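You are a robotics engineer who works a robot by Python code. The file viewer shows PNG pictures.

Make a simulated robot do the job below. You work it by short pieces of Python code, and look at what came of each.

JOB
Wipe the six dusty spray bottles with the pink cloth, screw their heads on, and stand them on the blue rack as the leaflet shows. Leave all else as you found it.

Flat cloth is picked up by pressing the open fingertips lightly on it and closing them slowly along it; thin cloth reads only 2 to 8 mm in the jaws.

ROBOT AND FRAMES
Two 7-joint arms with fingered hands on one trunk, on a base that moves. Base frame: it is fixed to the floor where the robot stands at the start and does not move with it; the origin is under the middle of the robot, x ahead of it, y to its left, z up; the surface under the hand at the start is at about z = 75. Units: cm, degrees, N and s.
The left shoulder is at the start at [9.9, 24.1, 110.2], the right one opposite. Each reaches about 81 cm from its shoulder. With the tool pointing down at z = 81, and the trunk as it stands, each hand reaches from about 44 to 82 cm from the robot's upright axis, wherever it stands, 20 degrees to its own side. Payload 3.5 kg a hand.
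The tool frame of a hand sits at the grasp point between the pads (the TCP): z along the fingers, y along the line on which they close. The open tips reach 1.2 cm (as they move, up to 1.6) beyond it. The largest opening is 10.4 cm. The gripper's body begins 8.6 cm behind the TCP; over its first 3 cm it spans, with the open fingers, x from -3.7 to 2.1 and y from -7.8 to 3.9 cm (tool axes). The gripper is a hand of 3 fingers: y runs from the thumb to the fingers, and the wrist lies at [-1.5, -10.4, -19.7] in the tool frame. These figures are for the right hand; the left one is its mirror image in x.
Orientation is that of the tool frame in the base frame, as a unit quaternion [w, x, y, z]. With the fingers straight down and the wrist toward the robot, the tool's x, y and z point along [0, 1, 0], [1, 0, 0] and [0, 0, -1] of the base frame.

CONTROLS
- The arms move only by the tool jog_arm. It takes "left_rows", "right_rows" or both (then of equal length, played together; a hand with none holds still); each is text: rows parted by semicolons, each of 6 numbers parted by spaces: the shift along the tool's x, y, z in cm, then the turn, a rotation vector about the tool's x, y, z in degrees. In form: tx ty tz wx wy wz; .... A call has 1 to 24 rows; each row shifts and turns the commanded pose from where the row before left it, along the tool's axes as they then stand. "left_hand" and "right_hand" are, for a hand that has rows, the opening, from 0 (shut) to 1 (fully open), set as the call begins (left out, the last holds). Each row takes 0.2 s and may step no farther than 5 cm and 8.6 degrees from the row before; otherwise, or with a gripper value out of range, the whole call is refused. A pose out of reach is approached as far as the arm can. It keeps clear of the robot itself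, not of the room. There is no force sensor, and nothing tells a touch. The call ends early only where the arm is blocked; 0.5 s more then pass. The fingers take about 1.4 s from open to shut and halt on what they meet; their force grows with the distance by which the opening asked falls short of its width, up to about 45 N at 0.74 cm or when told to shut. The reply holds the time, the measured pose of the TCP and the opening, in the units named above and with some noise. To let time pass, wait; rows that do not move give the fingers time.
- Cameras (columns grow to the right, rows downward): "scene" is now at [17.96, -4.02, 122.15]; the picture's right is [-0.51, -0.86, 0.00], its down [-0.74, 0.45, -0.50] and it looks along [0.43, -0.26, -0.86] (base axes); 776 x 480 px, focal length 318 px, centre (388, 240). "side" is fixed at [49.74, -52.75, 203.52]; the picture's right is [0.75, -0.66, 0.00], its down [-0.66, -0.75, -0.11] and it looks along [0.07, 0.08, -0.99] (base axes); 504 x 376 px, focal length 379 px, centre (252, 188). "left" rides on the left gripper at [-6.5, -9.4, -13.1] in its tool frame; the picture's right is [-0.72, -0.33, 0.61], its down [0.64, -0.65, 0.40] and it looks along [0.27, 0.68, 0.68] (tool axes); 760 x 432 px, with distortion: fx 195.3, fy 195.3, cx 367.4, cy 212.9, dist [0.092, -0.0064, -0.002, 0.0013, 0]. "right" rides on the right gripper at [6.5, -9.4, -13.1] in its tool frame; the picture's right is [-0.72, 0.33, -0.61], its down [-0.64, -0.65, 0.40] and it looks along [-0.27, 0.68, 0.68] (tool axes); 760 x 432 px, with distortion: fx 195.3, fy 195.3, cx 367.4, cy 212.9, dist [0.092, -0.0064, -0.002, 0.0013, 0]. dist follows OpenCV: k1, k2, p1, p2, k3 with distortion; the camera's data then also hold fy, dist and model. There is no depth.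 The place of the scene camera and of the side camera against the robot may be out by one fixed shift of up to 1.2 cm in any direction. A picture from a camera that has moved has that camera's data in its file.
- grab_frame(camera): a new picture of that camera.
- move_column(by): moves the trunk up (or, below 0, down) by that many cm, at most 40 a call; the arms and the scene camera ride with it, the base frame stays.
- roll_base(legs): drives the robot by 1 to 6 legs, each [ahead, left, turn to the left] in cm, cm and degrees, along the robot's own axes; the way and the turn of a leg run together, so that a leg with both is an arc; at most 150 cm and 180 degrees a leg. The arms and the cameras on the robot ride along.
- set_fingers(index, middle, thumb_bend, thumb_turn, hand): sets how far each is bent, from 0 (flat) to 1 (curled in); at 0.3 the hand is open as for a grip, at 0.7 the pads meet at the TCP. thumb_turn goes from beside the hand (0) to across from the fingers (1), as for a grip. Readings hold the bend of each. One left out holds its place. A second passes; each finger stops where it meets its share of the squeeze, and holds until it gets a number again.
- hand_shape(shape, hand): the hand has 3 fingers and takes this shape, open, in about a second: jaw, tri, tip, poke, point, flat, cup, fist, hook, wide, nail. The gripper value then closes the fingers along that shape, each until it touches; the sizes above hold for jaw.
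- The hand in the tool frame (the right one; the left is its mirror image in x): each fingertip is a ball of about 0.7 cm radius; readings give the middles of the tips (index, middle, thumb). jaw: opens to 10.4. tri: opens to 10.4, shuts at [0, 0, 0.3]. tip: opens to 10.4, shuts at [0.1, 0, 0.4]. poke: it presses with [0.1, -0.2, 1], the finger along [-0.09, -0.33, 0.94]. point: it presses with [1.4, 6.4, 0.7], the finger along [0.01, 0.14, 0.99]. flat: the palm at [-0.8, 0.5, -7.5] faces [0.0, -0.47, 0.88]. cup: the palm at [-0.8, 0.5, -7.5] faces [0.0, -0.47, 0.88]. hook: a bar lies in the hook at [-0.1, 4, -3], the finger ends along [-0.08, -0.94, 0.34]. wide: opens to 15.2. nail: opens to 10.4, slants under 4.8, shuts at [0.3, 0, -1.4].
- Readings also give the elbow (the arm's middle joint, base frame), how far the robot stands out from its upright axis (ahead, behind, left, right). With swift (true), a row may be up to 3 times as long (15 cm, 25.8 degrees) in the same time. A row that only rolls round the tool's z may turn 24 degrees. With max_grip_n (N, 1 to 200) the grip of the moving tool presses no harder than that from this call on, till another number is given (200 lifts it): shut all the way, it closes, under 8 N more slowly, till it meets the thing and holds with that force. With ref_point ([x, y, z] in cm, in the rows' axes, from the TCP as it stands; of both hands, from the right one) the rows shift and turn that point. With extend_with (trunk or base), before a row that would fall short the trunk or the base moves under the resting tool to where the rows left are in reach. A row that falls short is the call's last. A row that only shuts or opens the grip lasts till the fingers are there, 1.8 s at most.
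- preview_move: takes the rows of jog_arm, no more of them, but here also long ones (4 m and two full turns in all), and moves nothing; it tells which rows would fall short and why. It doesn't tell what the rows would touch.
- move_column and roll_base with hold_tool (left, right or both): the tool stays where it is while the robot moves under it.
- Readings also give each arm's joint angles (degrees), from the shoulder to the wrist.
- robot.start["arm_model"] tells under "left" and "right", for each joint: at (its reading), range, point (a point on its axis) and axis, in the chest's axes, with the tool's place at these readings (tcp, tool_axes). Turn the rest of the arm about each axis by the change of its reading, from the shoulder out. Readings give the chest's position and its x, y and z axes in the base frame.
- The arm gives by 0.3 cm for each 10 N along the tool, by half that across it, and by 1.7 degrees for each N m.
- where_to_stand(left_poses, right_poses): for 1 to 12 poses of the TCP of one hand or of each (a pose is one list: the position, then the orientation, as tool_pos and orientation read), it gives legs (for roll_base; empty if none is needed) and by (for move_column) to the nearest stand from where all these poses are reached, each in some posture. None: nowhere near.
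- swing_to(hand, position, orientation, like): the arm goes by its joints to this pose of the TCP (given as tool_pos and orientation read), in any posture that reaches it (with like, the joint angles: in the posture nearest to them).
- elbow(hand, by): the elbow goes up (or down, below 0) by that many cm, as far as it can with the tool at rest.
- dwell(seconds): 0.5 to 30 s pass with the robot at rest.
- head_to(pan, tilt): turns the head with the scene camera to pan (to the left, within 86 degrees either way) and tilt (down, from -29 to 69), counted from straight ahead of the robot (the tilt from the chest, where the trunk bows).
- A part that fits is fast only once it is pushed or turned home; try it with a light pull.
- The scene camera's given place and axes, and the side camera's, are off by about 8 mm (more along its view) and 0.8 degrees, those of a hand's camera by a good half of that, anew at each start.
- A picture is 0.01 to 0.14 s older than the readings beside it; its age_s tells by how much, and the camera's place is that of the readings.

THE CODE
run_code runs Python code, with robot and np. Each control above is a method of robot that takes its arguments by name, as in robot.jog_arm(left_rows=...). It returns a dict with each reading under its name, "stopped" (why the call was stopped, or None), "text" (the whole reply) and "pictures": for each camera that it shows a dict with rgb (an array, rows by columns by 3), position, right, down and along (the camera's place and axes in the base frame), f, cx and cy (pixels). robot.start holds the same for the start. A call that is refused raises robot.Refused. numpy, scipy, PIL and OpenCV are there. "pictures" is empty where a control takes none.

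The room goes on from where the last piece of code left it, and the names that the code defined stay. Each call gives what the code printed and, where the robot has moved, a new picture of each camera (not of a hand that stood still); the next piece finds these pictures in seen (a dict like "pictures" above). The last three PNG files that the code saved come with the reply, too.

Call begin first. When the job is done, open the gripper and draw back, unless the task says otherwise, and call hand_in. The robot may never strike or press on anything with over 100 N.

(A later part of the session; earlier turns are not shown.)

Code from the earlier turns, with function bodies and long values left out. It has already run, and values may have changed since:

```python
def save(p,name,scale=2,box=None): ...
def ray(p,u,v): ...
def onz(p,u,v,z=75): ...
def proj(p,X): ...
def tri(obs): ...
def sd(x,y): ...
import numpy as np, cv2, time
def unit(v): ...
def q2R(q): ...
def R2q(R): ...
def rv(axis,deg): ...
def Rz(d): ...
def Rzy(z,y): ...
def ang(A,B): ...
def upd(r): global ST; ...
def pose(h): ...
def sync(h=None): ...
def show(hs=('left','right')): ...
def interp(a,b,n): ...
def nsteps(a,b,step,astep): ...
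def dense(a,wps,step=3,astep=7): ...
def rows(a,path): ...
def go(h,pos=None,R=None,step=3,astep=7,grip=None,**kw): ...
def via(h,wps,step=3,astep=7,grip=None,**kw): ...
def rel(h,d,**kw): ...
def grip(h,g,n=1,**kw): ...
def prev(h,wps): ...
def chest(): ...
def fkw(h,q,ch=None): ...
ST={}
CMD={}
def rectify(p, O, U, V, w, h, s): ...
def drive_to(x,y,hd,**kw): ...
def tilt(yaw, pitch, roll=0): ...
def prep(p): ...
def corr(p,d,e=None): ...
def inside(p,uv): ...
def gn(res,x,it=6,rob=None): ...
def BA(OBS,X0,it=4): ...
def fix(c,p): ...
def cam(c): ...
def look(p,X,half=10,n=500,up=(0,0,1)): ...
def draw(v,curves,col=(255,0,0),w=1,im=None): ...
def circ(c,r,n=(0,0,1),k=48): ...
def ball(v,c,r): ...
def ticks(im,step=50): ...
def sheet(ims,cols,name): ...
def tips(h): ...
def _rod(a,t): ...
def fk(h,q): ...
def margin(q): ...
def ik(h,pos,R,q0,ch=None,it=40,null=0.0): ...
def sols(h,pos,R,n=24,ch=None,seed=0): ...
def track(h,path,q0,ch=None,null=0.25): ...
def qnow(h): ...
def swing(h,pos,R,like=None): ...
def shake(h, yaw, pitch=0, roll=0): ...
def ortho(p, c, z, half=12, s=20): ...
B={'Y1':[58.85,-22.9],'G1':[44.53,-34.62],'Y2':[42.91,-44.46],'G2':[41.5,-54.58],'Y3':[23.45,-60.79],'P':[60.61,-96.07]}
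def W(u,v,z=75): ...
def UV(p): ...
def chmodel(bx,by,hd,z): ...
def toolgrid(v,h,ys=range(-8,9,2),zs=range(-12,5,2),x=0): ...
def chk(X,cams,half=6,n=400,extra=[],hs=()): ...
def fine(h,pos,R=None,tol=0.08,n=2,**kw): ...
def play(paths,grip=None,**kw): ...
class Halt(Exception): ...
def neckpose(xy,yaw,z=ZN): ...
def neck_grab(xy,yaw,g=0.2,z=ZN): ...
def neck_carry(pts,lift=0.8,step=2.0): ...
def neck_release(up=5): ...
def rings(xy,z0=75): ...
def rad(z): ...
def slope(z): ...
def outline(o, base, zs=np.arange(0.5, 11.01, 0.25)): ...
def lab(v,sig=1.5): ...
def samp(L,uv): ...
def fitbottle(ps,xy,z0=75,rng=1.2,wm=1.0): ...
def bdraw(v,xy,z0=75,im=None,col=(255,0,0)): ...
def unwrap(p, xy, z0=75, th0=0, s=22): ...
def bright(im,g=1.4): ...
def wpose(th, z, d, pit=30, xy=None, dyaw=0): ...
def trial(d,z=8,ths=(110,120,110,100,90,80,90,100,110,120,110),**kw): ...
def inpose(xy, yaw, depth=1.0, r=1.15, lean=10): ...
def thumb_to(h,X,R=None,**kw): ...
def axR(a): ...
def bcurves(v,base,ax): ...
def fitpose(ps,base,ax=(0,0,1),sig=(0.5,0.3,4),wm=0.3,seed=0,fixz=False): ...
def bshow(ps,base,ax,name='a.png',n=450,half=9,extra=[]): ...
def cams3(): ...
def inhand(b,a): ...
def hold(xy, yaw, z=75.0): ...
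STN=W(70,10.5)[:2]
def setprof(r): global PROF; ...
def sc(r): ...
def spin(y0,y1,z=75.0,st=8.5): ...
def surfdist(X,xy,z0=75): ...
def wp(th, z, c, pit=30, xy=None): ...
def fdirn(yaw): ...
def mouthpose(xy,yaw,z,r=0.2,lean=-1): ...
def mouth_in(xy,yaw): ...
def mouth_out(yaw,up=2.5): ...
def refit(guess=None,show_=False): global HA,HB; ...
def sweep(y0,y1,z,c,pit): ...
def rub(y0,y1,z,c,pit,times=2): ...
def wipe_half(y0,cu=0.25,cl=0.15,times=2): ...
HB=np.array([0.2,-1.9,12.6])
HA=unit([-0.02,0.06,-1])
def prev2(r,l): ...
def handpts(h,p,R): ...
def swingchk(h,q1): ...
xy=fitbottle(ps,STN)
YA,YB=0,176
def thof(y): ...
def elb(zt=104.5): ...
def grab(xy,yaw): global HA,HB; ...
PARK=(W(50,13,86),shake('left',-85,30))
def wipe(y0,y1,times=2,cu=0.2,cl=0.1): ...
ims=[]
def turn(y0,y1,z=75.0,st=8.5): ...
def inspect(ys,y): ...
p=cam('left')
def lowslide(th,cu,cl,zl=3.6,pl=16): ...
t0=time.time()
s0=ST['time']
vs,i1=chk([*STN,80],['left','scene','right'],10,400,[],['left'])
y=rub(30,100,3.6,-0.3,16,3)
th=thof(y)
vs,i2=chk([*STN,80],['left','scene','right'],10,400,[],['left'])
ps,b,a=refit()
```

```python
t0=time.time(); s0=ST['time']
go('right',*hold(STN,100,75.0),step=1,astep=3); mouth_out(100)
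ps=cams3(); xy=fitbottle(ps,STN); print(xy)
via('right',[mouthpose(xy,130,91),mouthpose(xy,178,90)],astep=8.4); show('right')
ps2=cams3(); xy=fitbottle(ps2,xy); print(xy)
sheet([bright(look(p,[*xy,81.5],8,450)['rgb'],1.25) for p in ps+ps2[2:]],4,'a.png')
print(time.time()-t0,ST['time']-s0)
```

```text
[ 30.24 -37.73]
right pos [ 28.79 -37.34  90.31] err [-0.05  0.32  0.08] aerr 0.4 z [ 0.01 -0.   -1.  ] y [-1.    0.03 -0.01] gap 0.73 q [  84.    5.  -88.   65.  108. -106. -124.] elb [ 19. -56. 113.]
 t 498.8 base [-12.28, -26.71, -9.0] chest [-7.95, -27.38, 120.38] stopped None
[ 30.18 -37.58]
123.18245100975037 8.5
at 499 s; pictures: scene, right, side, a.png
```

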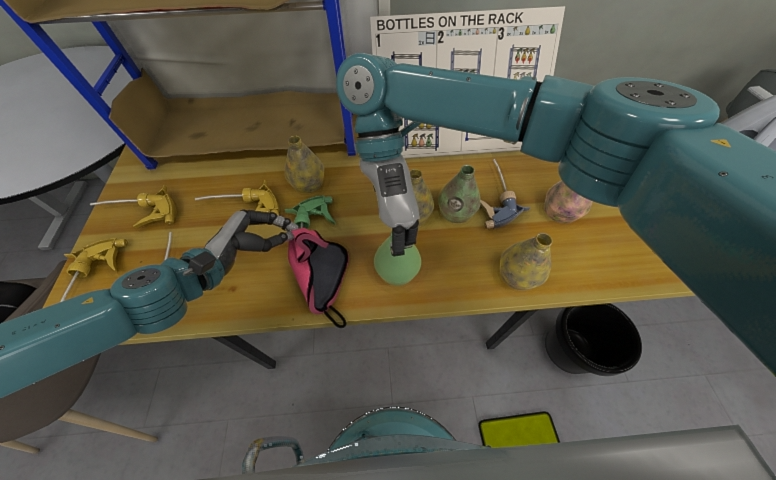

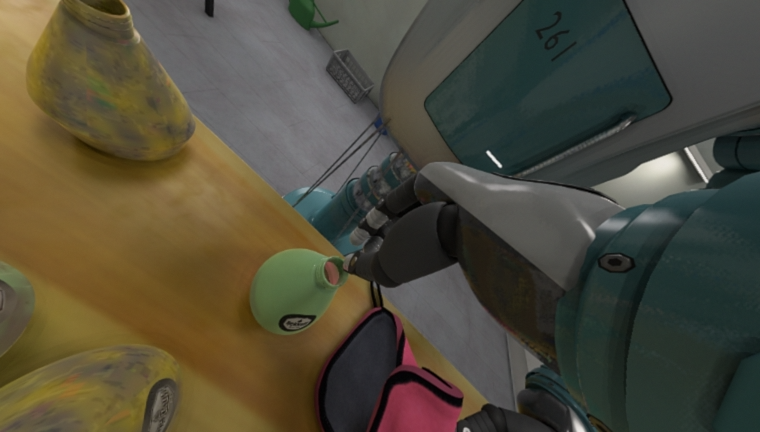

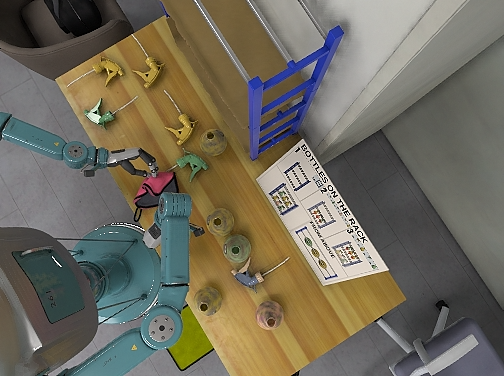

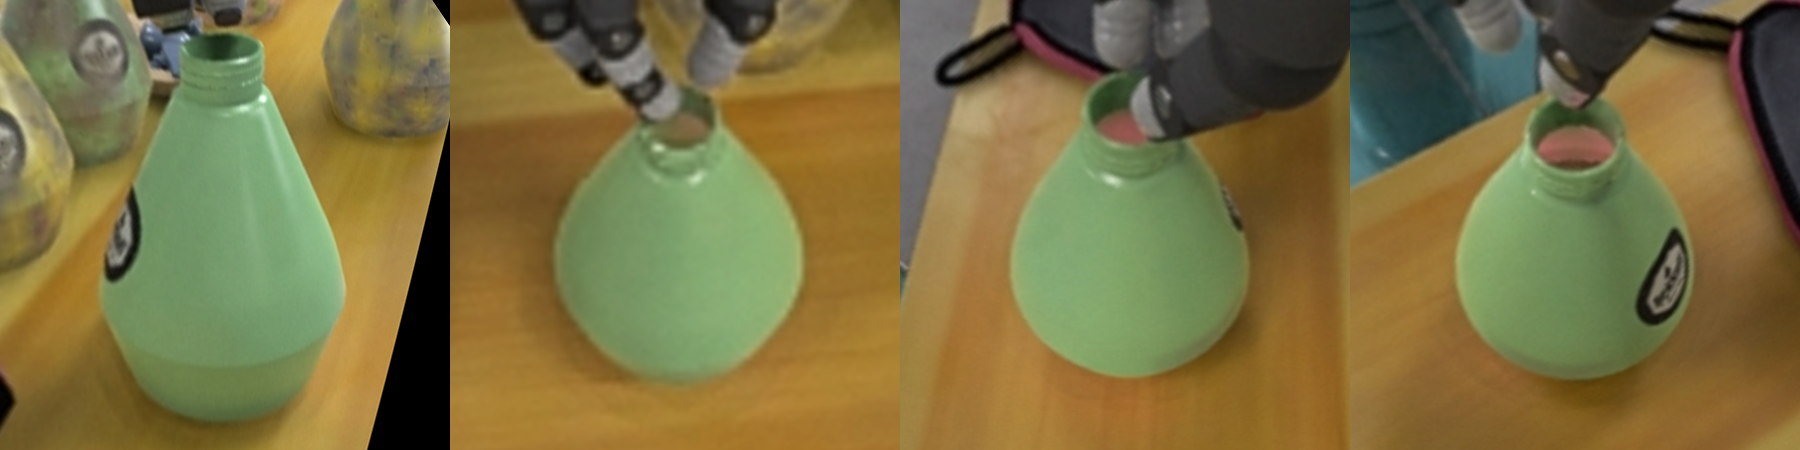

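```python
def wipe(y0,y1,tu=2,tl=2,cu=0.15,cl=-0.1):
    th=thof(y0)
    play({'left':dense(CMD['left'],[wp(th,7.6,4,28)],3.5,8),'right':dense(CMD['right'],[hold(STN,y0)],3,8.4)})
    go('left',*wp(th,7.6,cu,28),step=1.3); y=y0
    if tu: y=rub(y0,y1,7.6,cu,28,tu); th=thof(y)
    if y<60: elb()
    if tl:
        via('left',lowslide(th,cu,cl),step=1.7)
        y=rub(y,y0+y1-y,3.6,cl,16,tl); th=thof(y)
    via('left',[wp(th,4.5 if tl else 8,3,22),wp((th+90)/2,8,8,30),PARK],step=3.5,astep=8)
    if y<60: elb()
    return y
t0=time.time(); s0=ST['time']
play({'right':dense(CMD['right'],[mouthpose(xy,y,90.0) for y in np.linspace(178,0,23)],astep=8.5)}); show('right'); elb()
grab(xy,0)
play({'right':turn(0,90,75.1)})
y=wipe(90,165,0,3); show()
ps,b,a=refit(); bshow(ps,b,a)
print(time.time()-t0,ST['time']-s0)
```

```text
right pos [ 31.47 -37.33  90.31] err [-0.12  0.27  0.08] aerr 0.4 z [-0.02  0.01 -1.  ] y [ 1.   -0.   -0.02] gap 0.73 q [ 72.  26. -84. 118.  32. -89.  79.] elb [ 14. -66. 108.]
 t 506.4 base [-12.28, -26.71, -9.0] chest [-7.94, -27.51, 120.44] stopped None
elbow 108.42 -> 105.25 [ 65.  24. -76. 118.  29. -92.  73.]
in: thumb [ 0.22  0.06 -1.02] gap 0.0 [[0.46, 0.62, 0.4], [-1.15, 0.57, 0.34], [-0.09, -0.51, 0.27]]
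bottle [ 29.59 -37.68  75.38] [0.06 0.01 1.  ] in hand [-0.16 -1.7  12.38] [ 0.01  0.04 -1.  ]
left pos [ 36.59 -19.67  85.82] err [-0.12  0.04 -0.18] aerr 0.2 z [ 0.07 -0.86 -0.5 ] y [ 1.    0.09 -0.  ] gap 0.06 q [ 36.  60. -69. 112. -21. -17. 149.] elb [ 11.  19. 105.]
right pos [ 29.9  -38.77  87.59] err [-0.11  0.04  0.15] aerr 0.1 z [-0.05  0.   -1.  ] y [-0.97  0.26  0.04] gap 0.0 q [  81.    6.  -89.   56.  110. -103. -122.] elb [ 19. -56. 112.]
 t 526.3 base [-12.28, -26.71, -9.0] chest [-7.98, -27.57, 120.44] stopped None
bottle [ 32.06 -39.3   75.07] [-0.09  0.03  1.  ] in hand [-0.19 -2.78 12.4 ] [ 0.    0.14 -0.99]
303.54063844680786 27.499999999999943
at 526 s; pictures: scene, right, side, a.png
```

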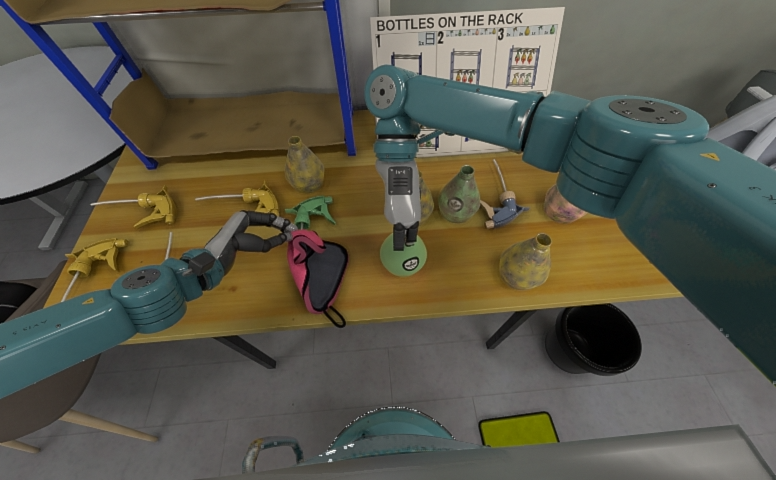

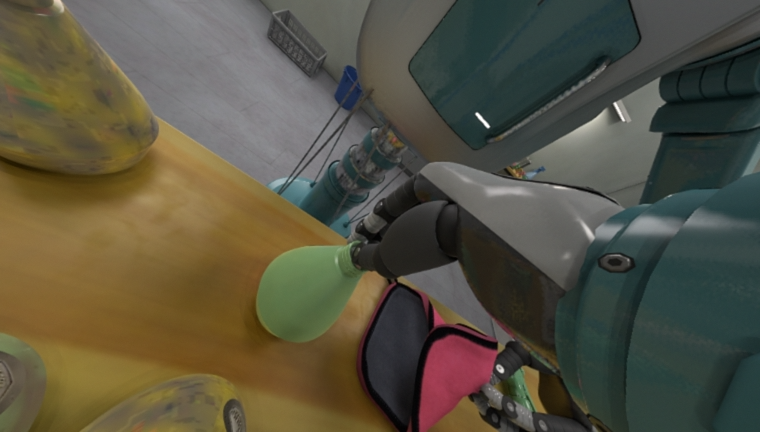

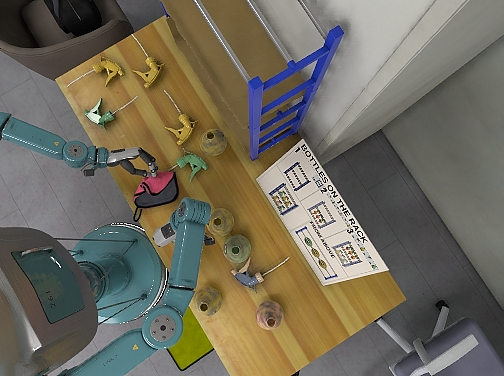

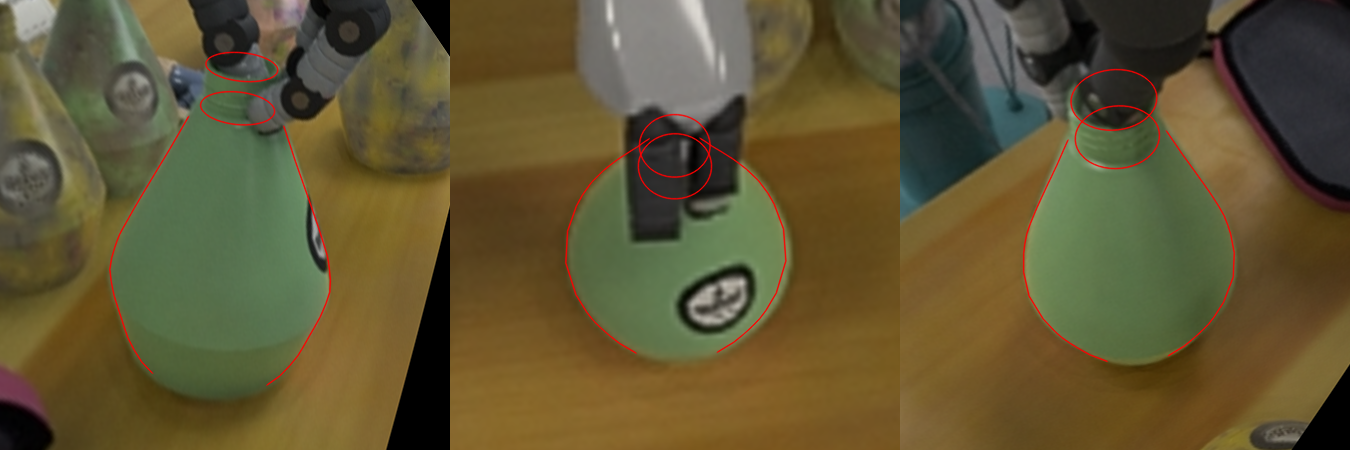

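```python
t0=time.time(); s0=ST['time']
p=cam('left'); save(p,'b.png',2,(200,120,560,432)); print(ST['left_fingertips'])
def refit2(names=('scene','right','side')):
    global HB,HA
    ps=[cam(c) for c in names]; p,R=pose('right')
    b,a=fitpose(ps,p+R@HB,R@HA,sig=(0.4,0.2,3)); HB,HA=inhand(b,a)
    print('bottle',b,a,'in hand',HB,HA); return ps,b,a
G=W(105,9.5)[:2]
wps=[hold(STN,165,75.6),hold(W(72,10.5),110,80),hold(W(78,10.5),60,90),hold(W(92,12),25,90.5),hold(W(103,11),0,90),hold(G,-5,76.5)]
print(prev('right',wps))
via('right',wps,step=3.5,astep=8); show('right')
ps,b,a=refit2(('scene','right')); bshow(ps,b,a)
print(time.time()-t0,ST['time']-s0)
```

```text
[[-0.73, 0.68, 0.37], [1.24, 1.05, 0.6], [0.51, -0.08, -0.05]]
every row is in reach
right fingertips at the last pose, as now bent (base frame): [[26.3, -72.8, 88.9], [26.1, -74.5, 89.0], [25.2, -73.3, 88.9]]
right pos [ 25.34 -73.32  89.09] err [-0.4   0.11 -0.08] aerr 0.1 z [ 0.14 -0.01 -0.99] y [ 0.99 -0.09  0.14] gap 0.0 q [ 67.  90. -88. 120.  34. -32.  58.] elb [-12. -82. 119.]
 t 535.7 base [-12.28, -26.71, -9.0] chest [-8.04, -27.43, 120.59] stopped None
bottle [ 25.02 -72.78  76.43] [-0.08 -0.03  1.  ] in hand [ 0.46 -2.15 12.49] [-0.03  0.07 -1.  ]
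91.90230464935303 9.400000000000091
at 536 s; pictures: scene, right, side, b.png, a.png
```

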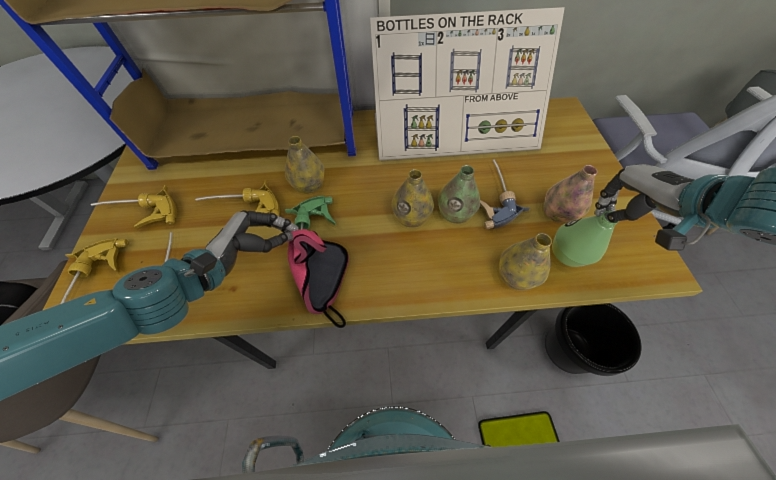

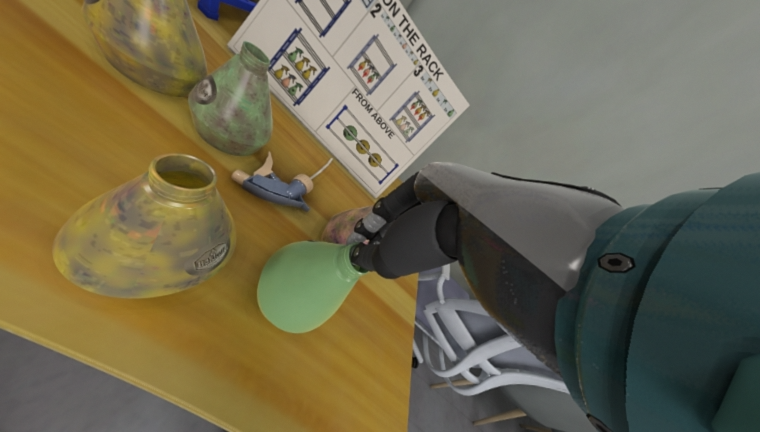

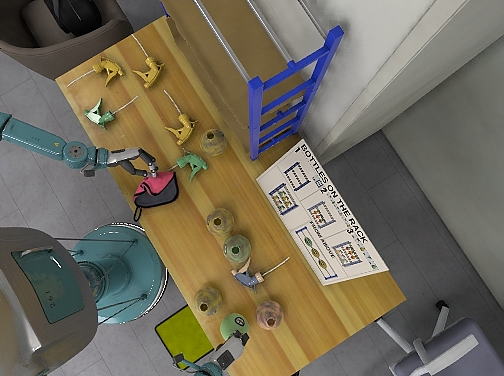

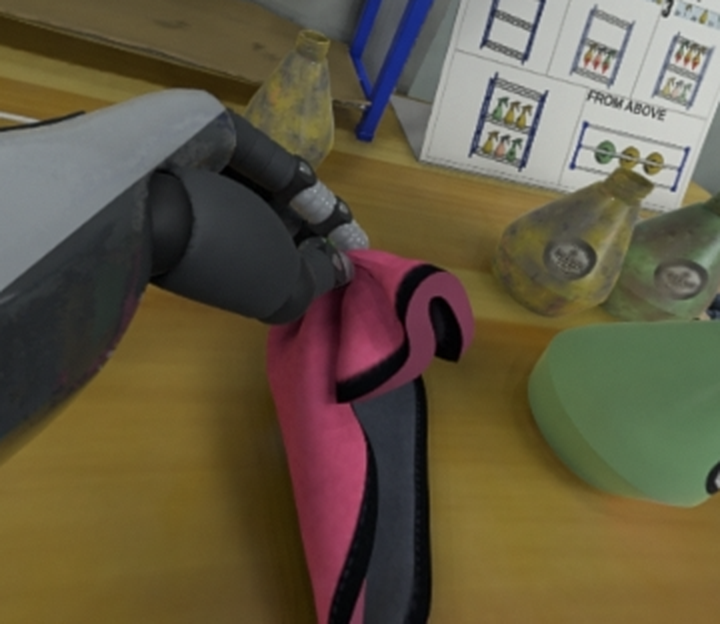

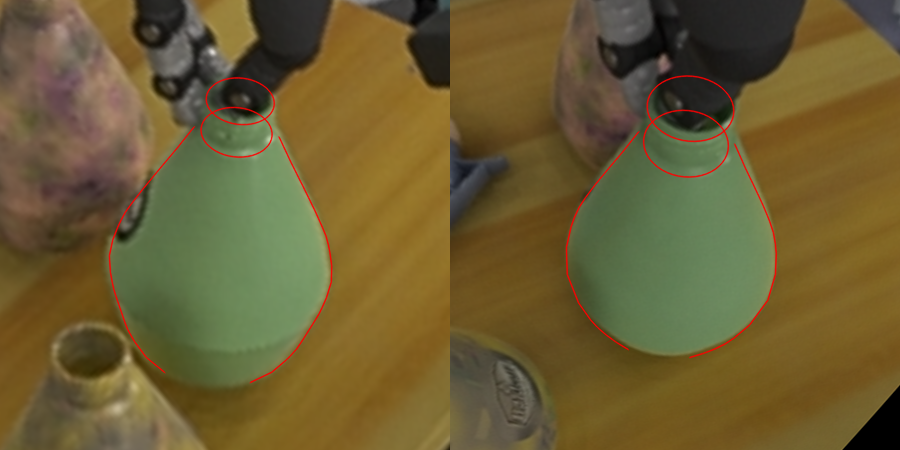

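```python
t0=time.time(); s0=ST['time']
go('right',*hold(G,-5,75.05),step=0.8,astep=3); mouth_out(-5); 
B['G1']=list(G)
play({'right':dense(CMD['right'],[(W(102,12,98),tilt(5,0))],3),'left':dense(CMD['left'],[(W(56,12,99),shake('left',-95,55)),(W(62,12,101),shake('left',-99,75))],2.5,6)})
upd(robot.dwell(seconds=0.5)); show()
vs,ims=chk(W(62,12,88),['left','scene','right'],16,500,[],['left']); sheet(ims,3,'a.png')
print(time.time()-t0,ST['time']-s0)
```

```text
left pos [ 33.93 -31.61 100.73] err [ 0.07 -0.2  -0.27] aerr 0.3 z [-0.04 -0.25 -0.97] y [ 0.99 -0.15  0.  ] gap 0.04 q [100.  30. -96. 122.  51. -76. 104.] elb [ 27.   4. 122.]
right pos [ 27.31 -70.67  98.18] err [-0.37  0.26  0.18] aerr 0.3 z [ 0. -0. -1.] y [1.   0.09 0.  ] gap 1.03 q [ 78.  86. -75. 119.  72. -52.  24.] elb [ -9. -82. 119.]
 t 544.4 base [-12.28, -26.71, -9.0] chest [-7.98, -27.41, 120.7] stopped None
78.94572877883911 8.699999999999932
at 545 s; pictures: scene, right, left, side, a.png
```

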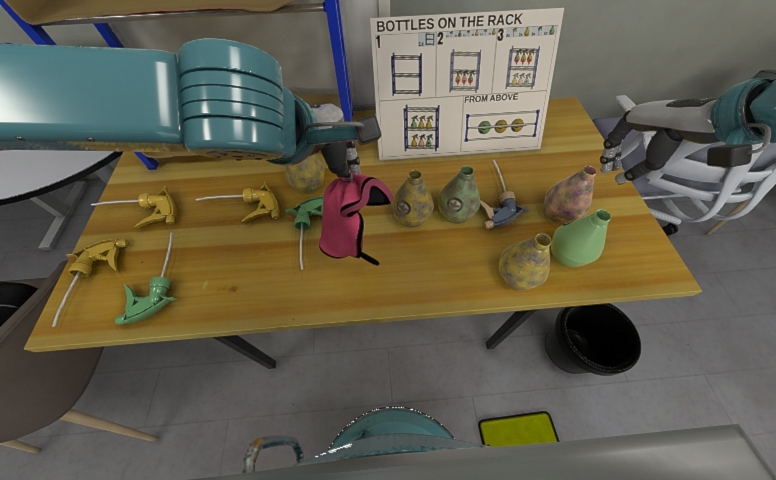

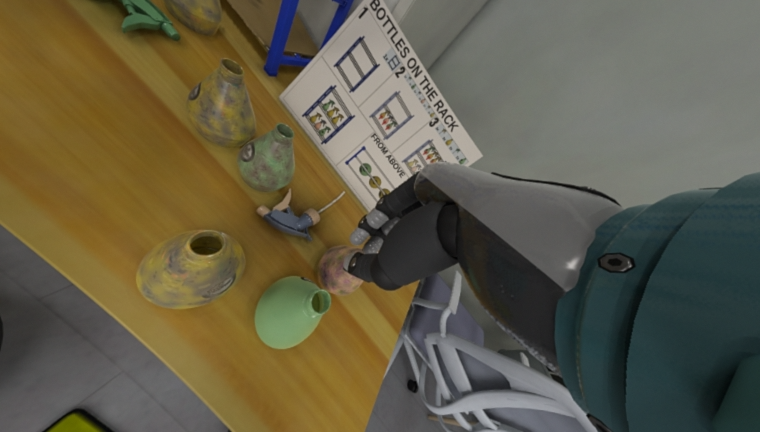

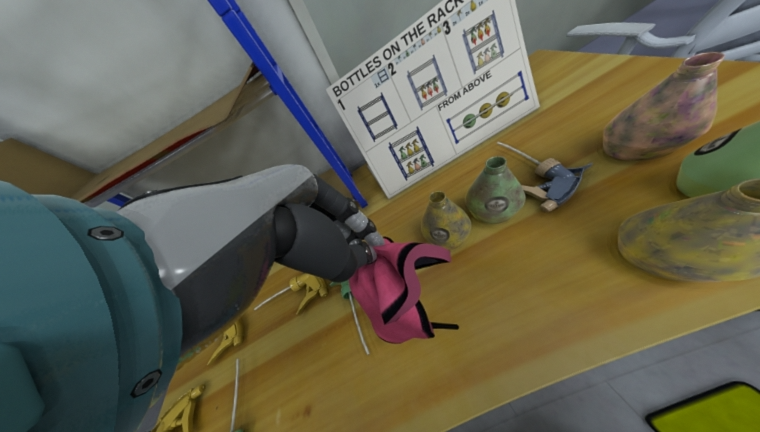

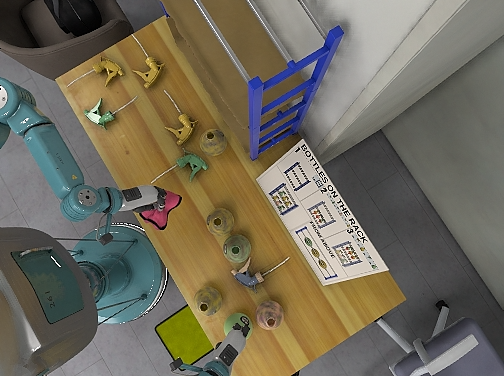

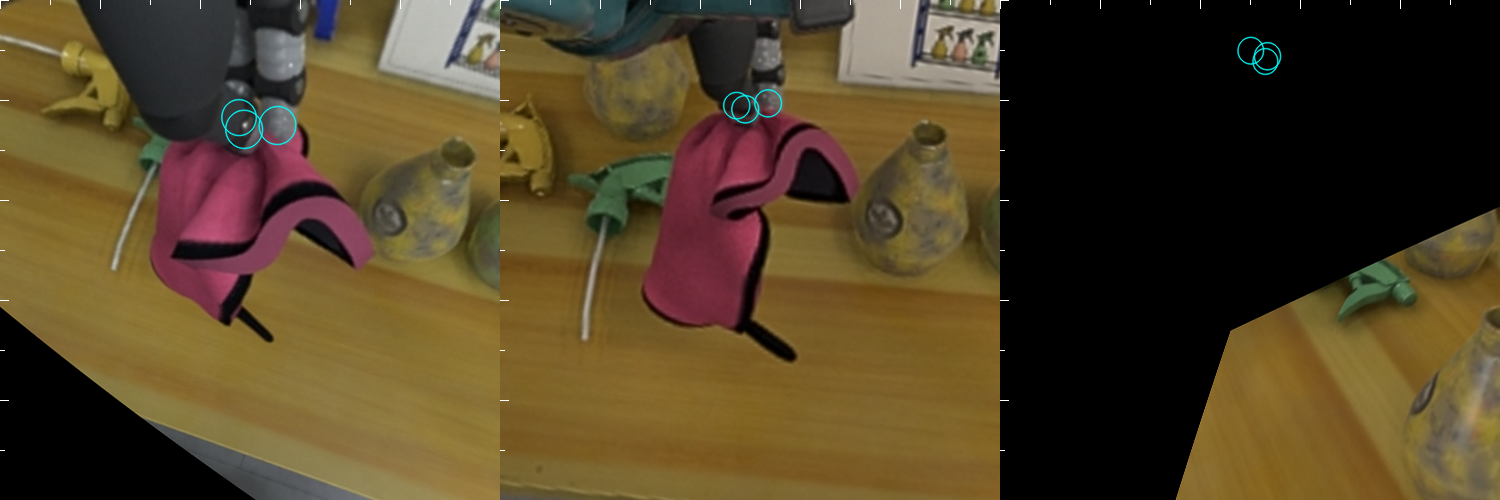

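```python
t0=time.time(); s0=ST['time']
Rl=shake('left',-99,70)
wps=[(W(57,11,98),Rl),(W(57,11,93),Rl),(W(60,11,88.5),Rl),(W(65,11,83.5),Rl),(W(71,11,79.5),Rl),(W(74.5,11,77.8),Rl)]
print(prev('left',wps))
via('left',wps,step=1.8)
grip('left',0.35); rel('left',[0,2,12],step=3); show('left')
vs,ims=chk(W(66,11,76),['left','scene','side'],18,500,[],['left']); sheet(ims,3,'a.png')
print(time.time()-t0,ST['time']-s0)
```

```text
every row is in reach
left fingertips at the last pose, as now bent (base frame): [[31.4, -44.5, 77.6], [32.2, -43.0, 76.7], [31.0, -43.3, 77.5]]
left pos [ 31.12 -41.48  89.56] err [ 0.18  0.12 -0.24] aerr 0.3 z [-0.06 -0.34 -0.94] y [ 0.99 -0.16 -0.  ] gap 3.58 q [ 81.  13. -98. 107.  30. -74. 111.] elb [ 27.  -4. 111.]
 t 554.7 base [-12.28, -26.71, -9.0] chest [-8.03, -27.48, 120.59] stopped None
79.35975098609924 10.300000000000068
at 555 s; pictures: scene, left, side, a.png
```

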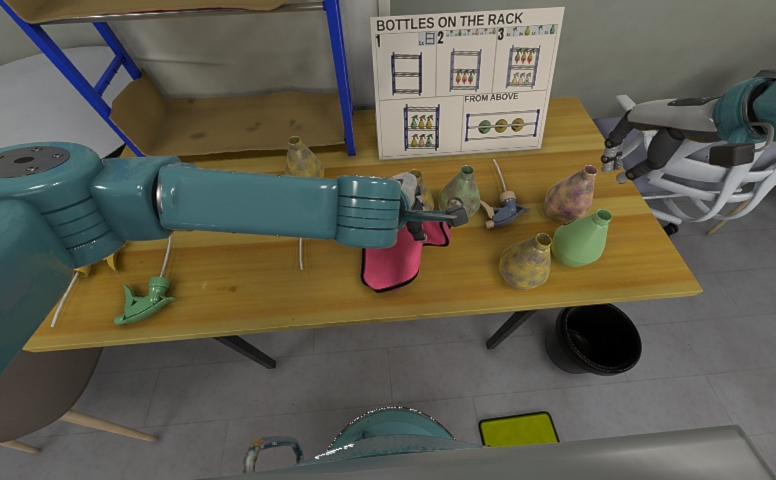

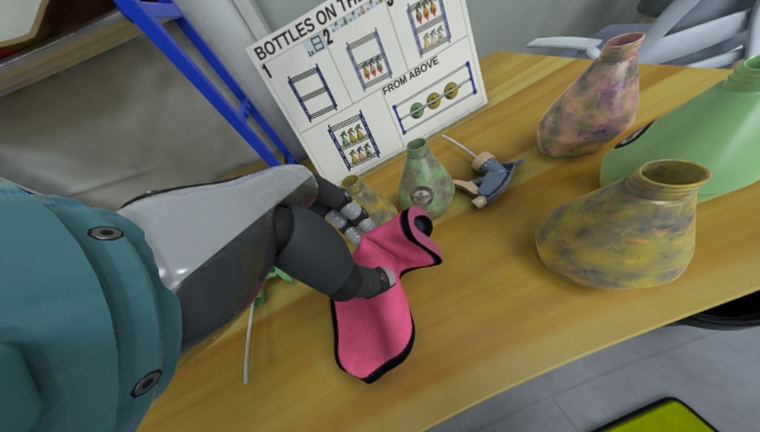

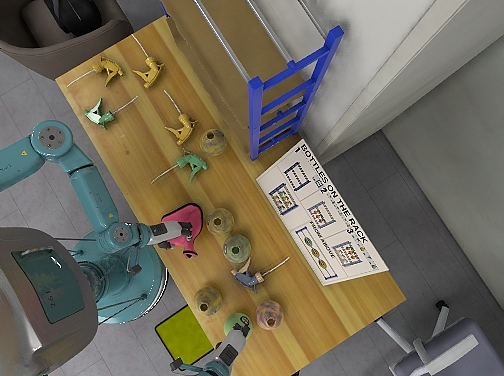

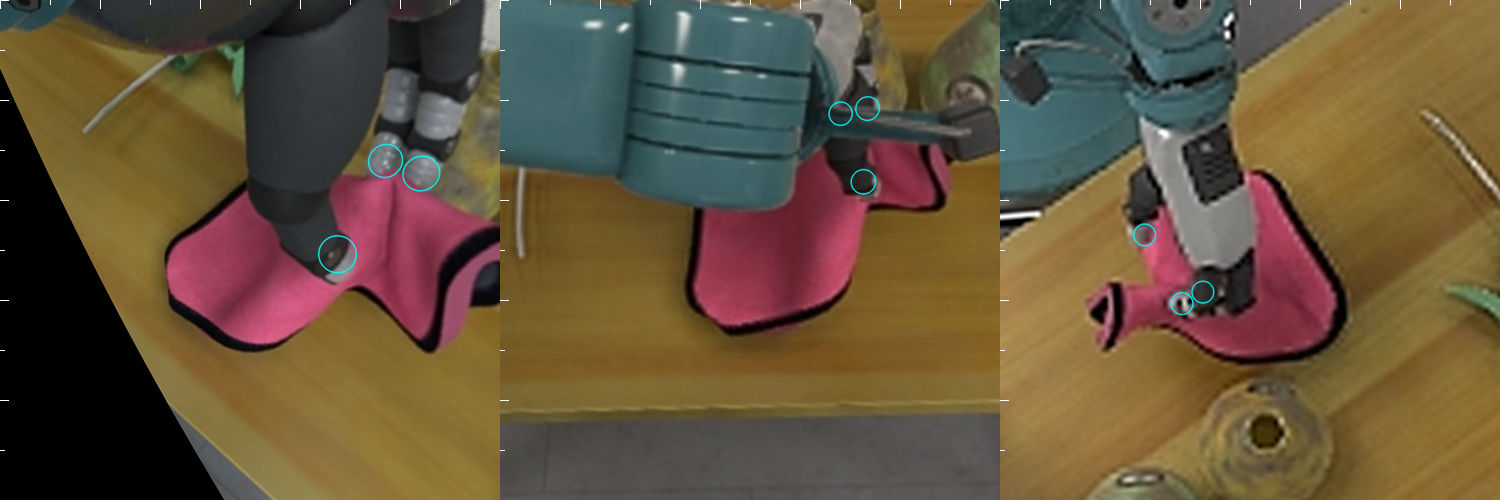

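```python
t0=time.time(); s0=ST['time']
play({'right':dense(CMD['right'],[(W(92,12,98),tilt(70,25))],3)})
vs,i1=chk(pose('left')[0]-[0,0,4],['left','scene','right'],11,500,[],['left'])
grip('left',0.9); upd(robot.dwell(seconds=0.5)); print(ST['left_fingertips'])
vs,ims=chk(pose('left')[0]-[0,0,4],['left','scene','right'],11,500,[],['left']); sheet(i1+ims,3,'a.png')
print(time.time()-t0,ST['time']-s0)
```

```text
[[-0.61, 5.31, 0.42], [1.11, 5.46, 0.36], [-0.02, -5.34, 0.41]]
45.54861903190613 6.899999999999977
at 562 s; pictures: scene, right, left, side, a.png
```

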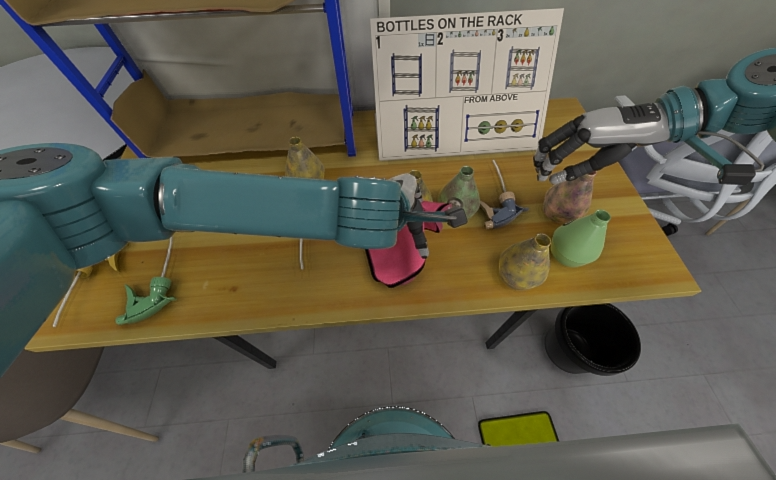

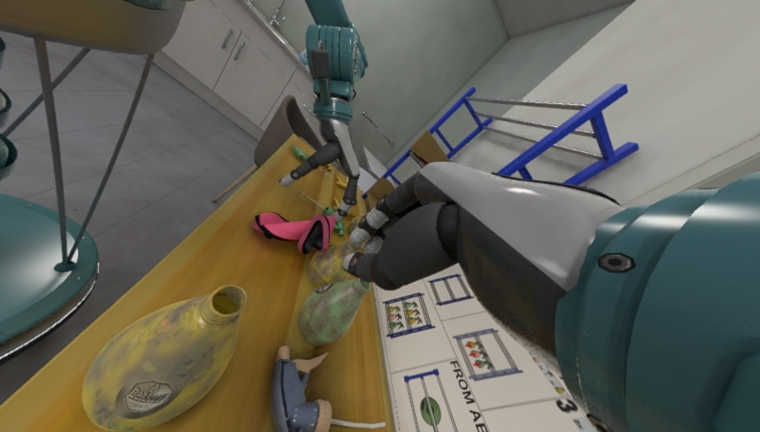

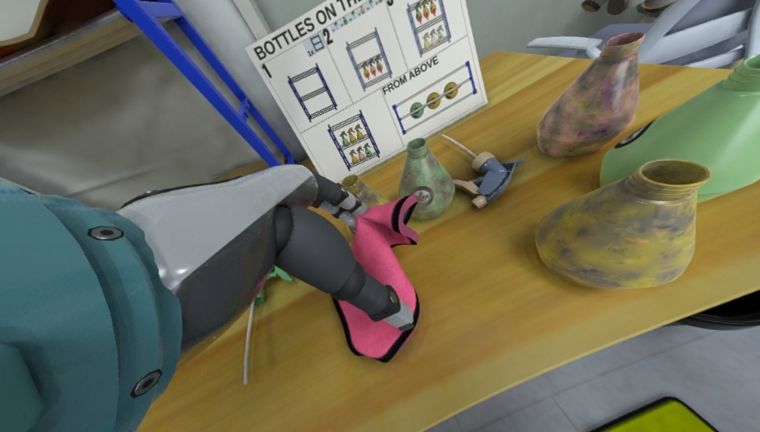

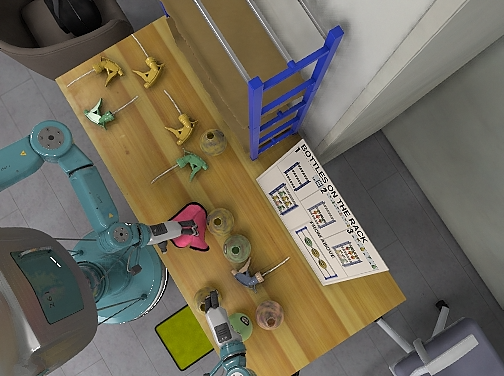

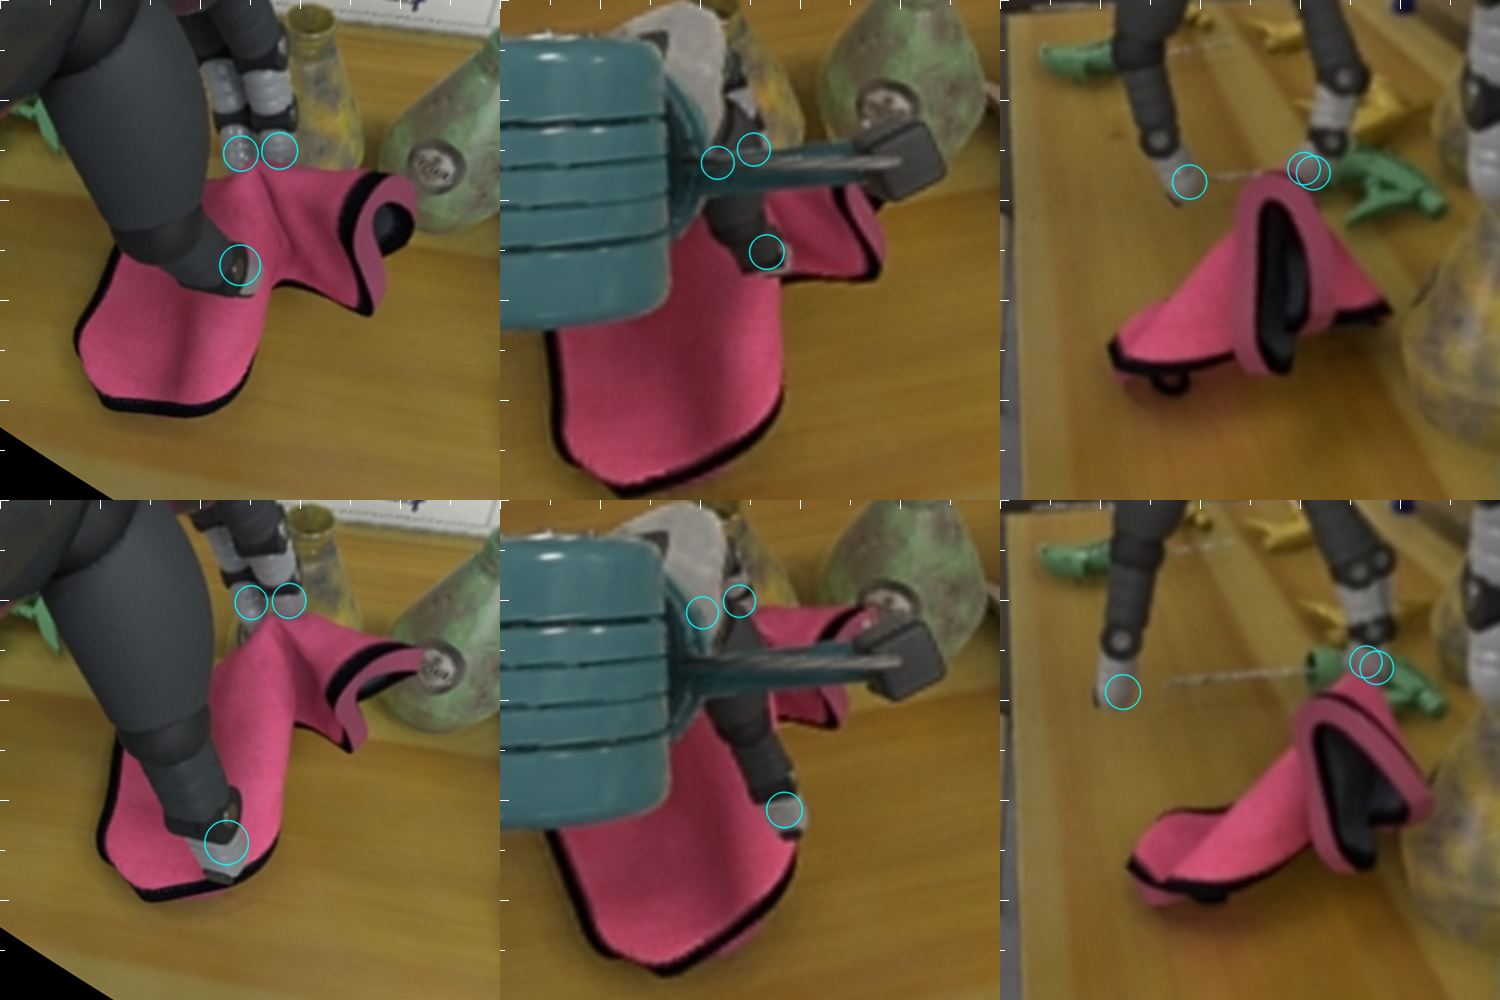

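```python
t0=time.time(); s0=ST['time']
via('left',[(W(74,7,85),Rl),(W(77,6,80),Rl)],step=2)
r=upd(robot.set_fingers(hand='left',index=0.12,middle=0.55)); print(ST['left_fingertips'])
rel('left',[0,2,9],step=2); upd(robot.dwell(seconds=0.5))
vs,ims=chk(W(70,11,79),['left','scene','right'],16,500,[],['left']); sheet(ims,3,'a.png')
print(time.time()-t0,ST['time']-s0)
```

```text
[[-0.92, 8.14, -0.94], [1.16, 2.68, 0.42], [-0.02, -5.34, 0.41]]
23.314412832260132 5.199999999999932
at 567 s; pictures: scene, left, side, a.png
```

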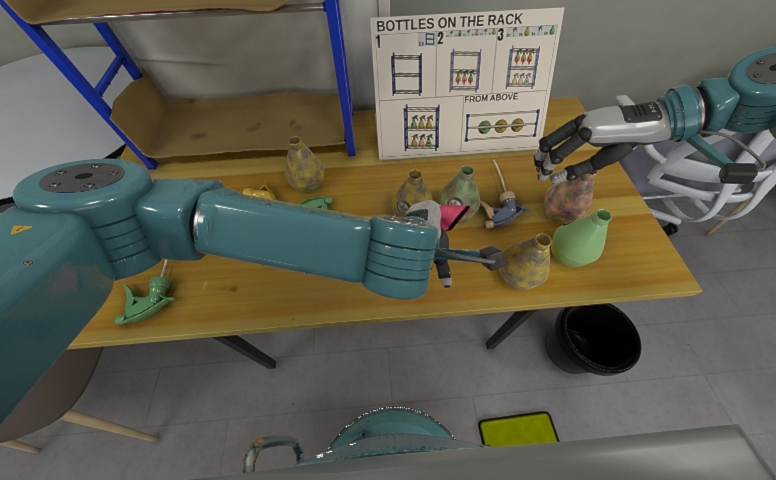

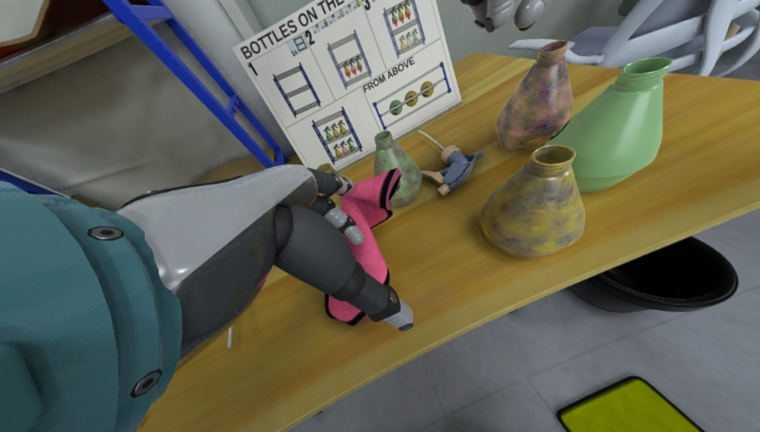

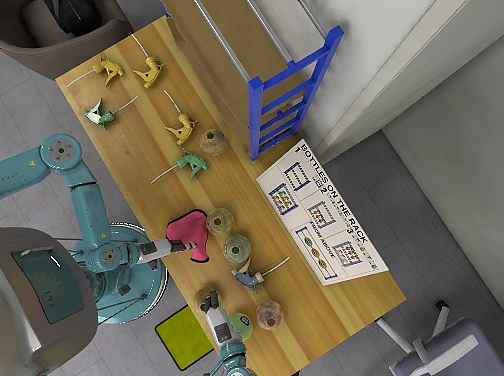

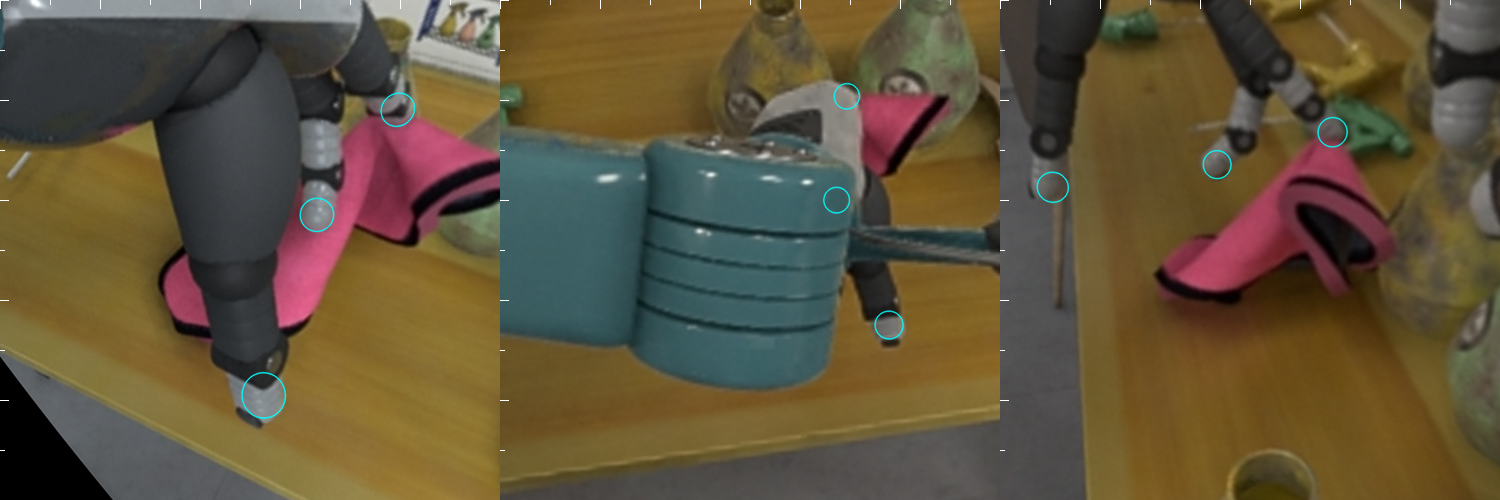

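```python
t0=time.time(); s0=ST['time']
upd(robot.set_fingers(hand='left',index=0.5,middle=0.5,thumb_bend=0.15)); print(ST['left_fingertips'])
Rv=tilt(-99,0)
wps=[(W(68,10,92),Rv),(W(66,10.5,86),Rv),(W(69,10.5,80),Rv),(W(70,10.5,77.2),Rv)]
print(prev('left',wps))
via('left',wps,step=2,astep=8); show('left')
go('left',CMD['left'][0]+[0,0,76.2-pose('left')[0][2]],step=0.5); show('left')
vs,i1=chk(W(72,11,77),['left','scene','right'],12,500,[],['left'])
upd(robot.set_fingers(hand='left',index=0.0)); print(ST['left_fingertips'])
vs,ims=chk(W(72,11,77),['left','scene','right'],12,500,[],['left']); sheet(i1+ims,3,'a.png')
print(time.time()-t0,ST['time']-s0)
```

```text
[[-0.64, 3.4, 0.45], [1.15, 3.25, 0.39], [0.24, -7.1, -0.39]]
every row is in reach
left fingertips at the last pose, as now bent (base frame): [[30.0, -42.6, 76.7], [31.7, -42.5, 76.7], [32.4, -32.2, 77.5]]
left pos [ 30.93 -39.34  77.4 ] err [-0.21 -0.26  0.2 ] aerr 0.2 z [-0. -0. -1.] y [-0.16 -0.99  0.  ] gap 9.07 q [  81.   10. -112.   73.  107.  -29.  -41.] elb [ 26.  -6. 111.]
 t 573.8 base [-12.28, -26.71, -9.0] chest [-8.1, -27.5, 120.69] stopped None
left pos [ 31.12 -39.57  76.76] err [-0.02 -0.49  0.76] aerr 1.0 z [-0.   -0.02 -1.  ] y [-0.16 -0.99  0.02] gap 8.97 q [  79.   10. -111.   71.  107.  -29.  -43.] elb [ 26.  -6. 110.]
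 t 574.7 base [-12.28, -26.71, -9.0] chest [-8.08, -27.4, 120.68] stopped None
[[-1.01, 8.25, -1.13], [1.14, 3.68, 0.25], [0.18, -7.2, -0.4]]
46.571834325790405 9.100000000000023
at 576 s; pictures: scene, left, side, a.png
```

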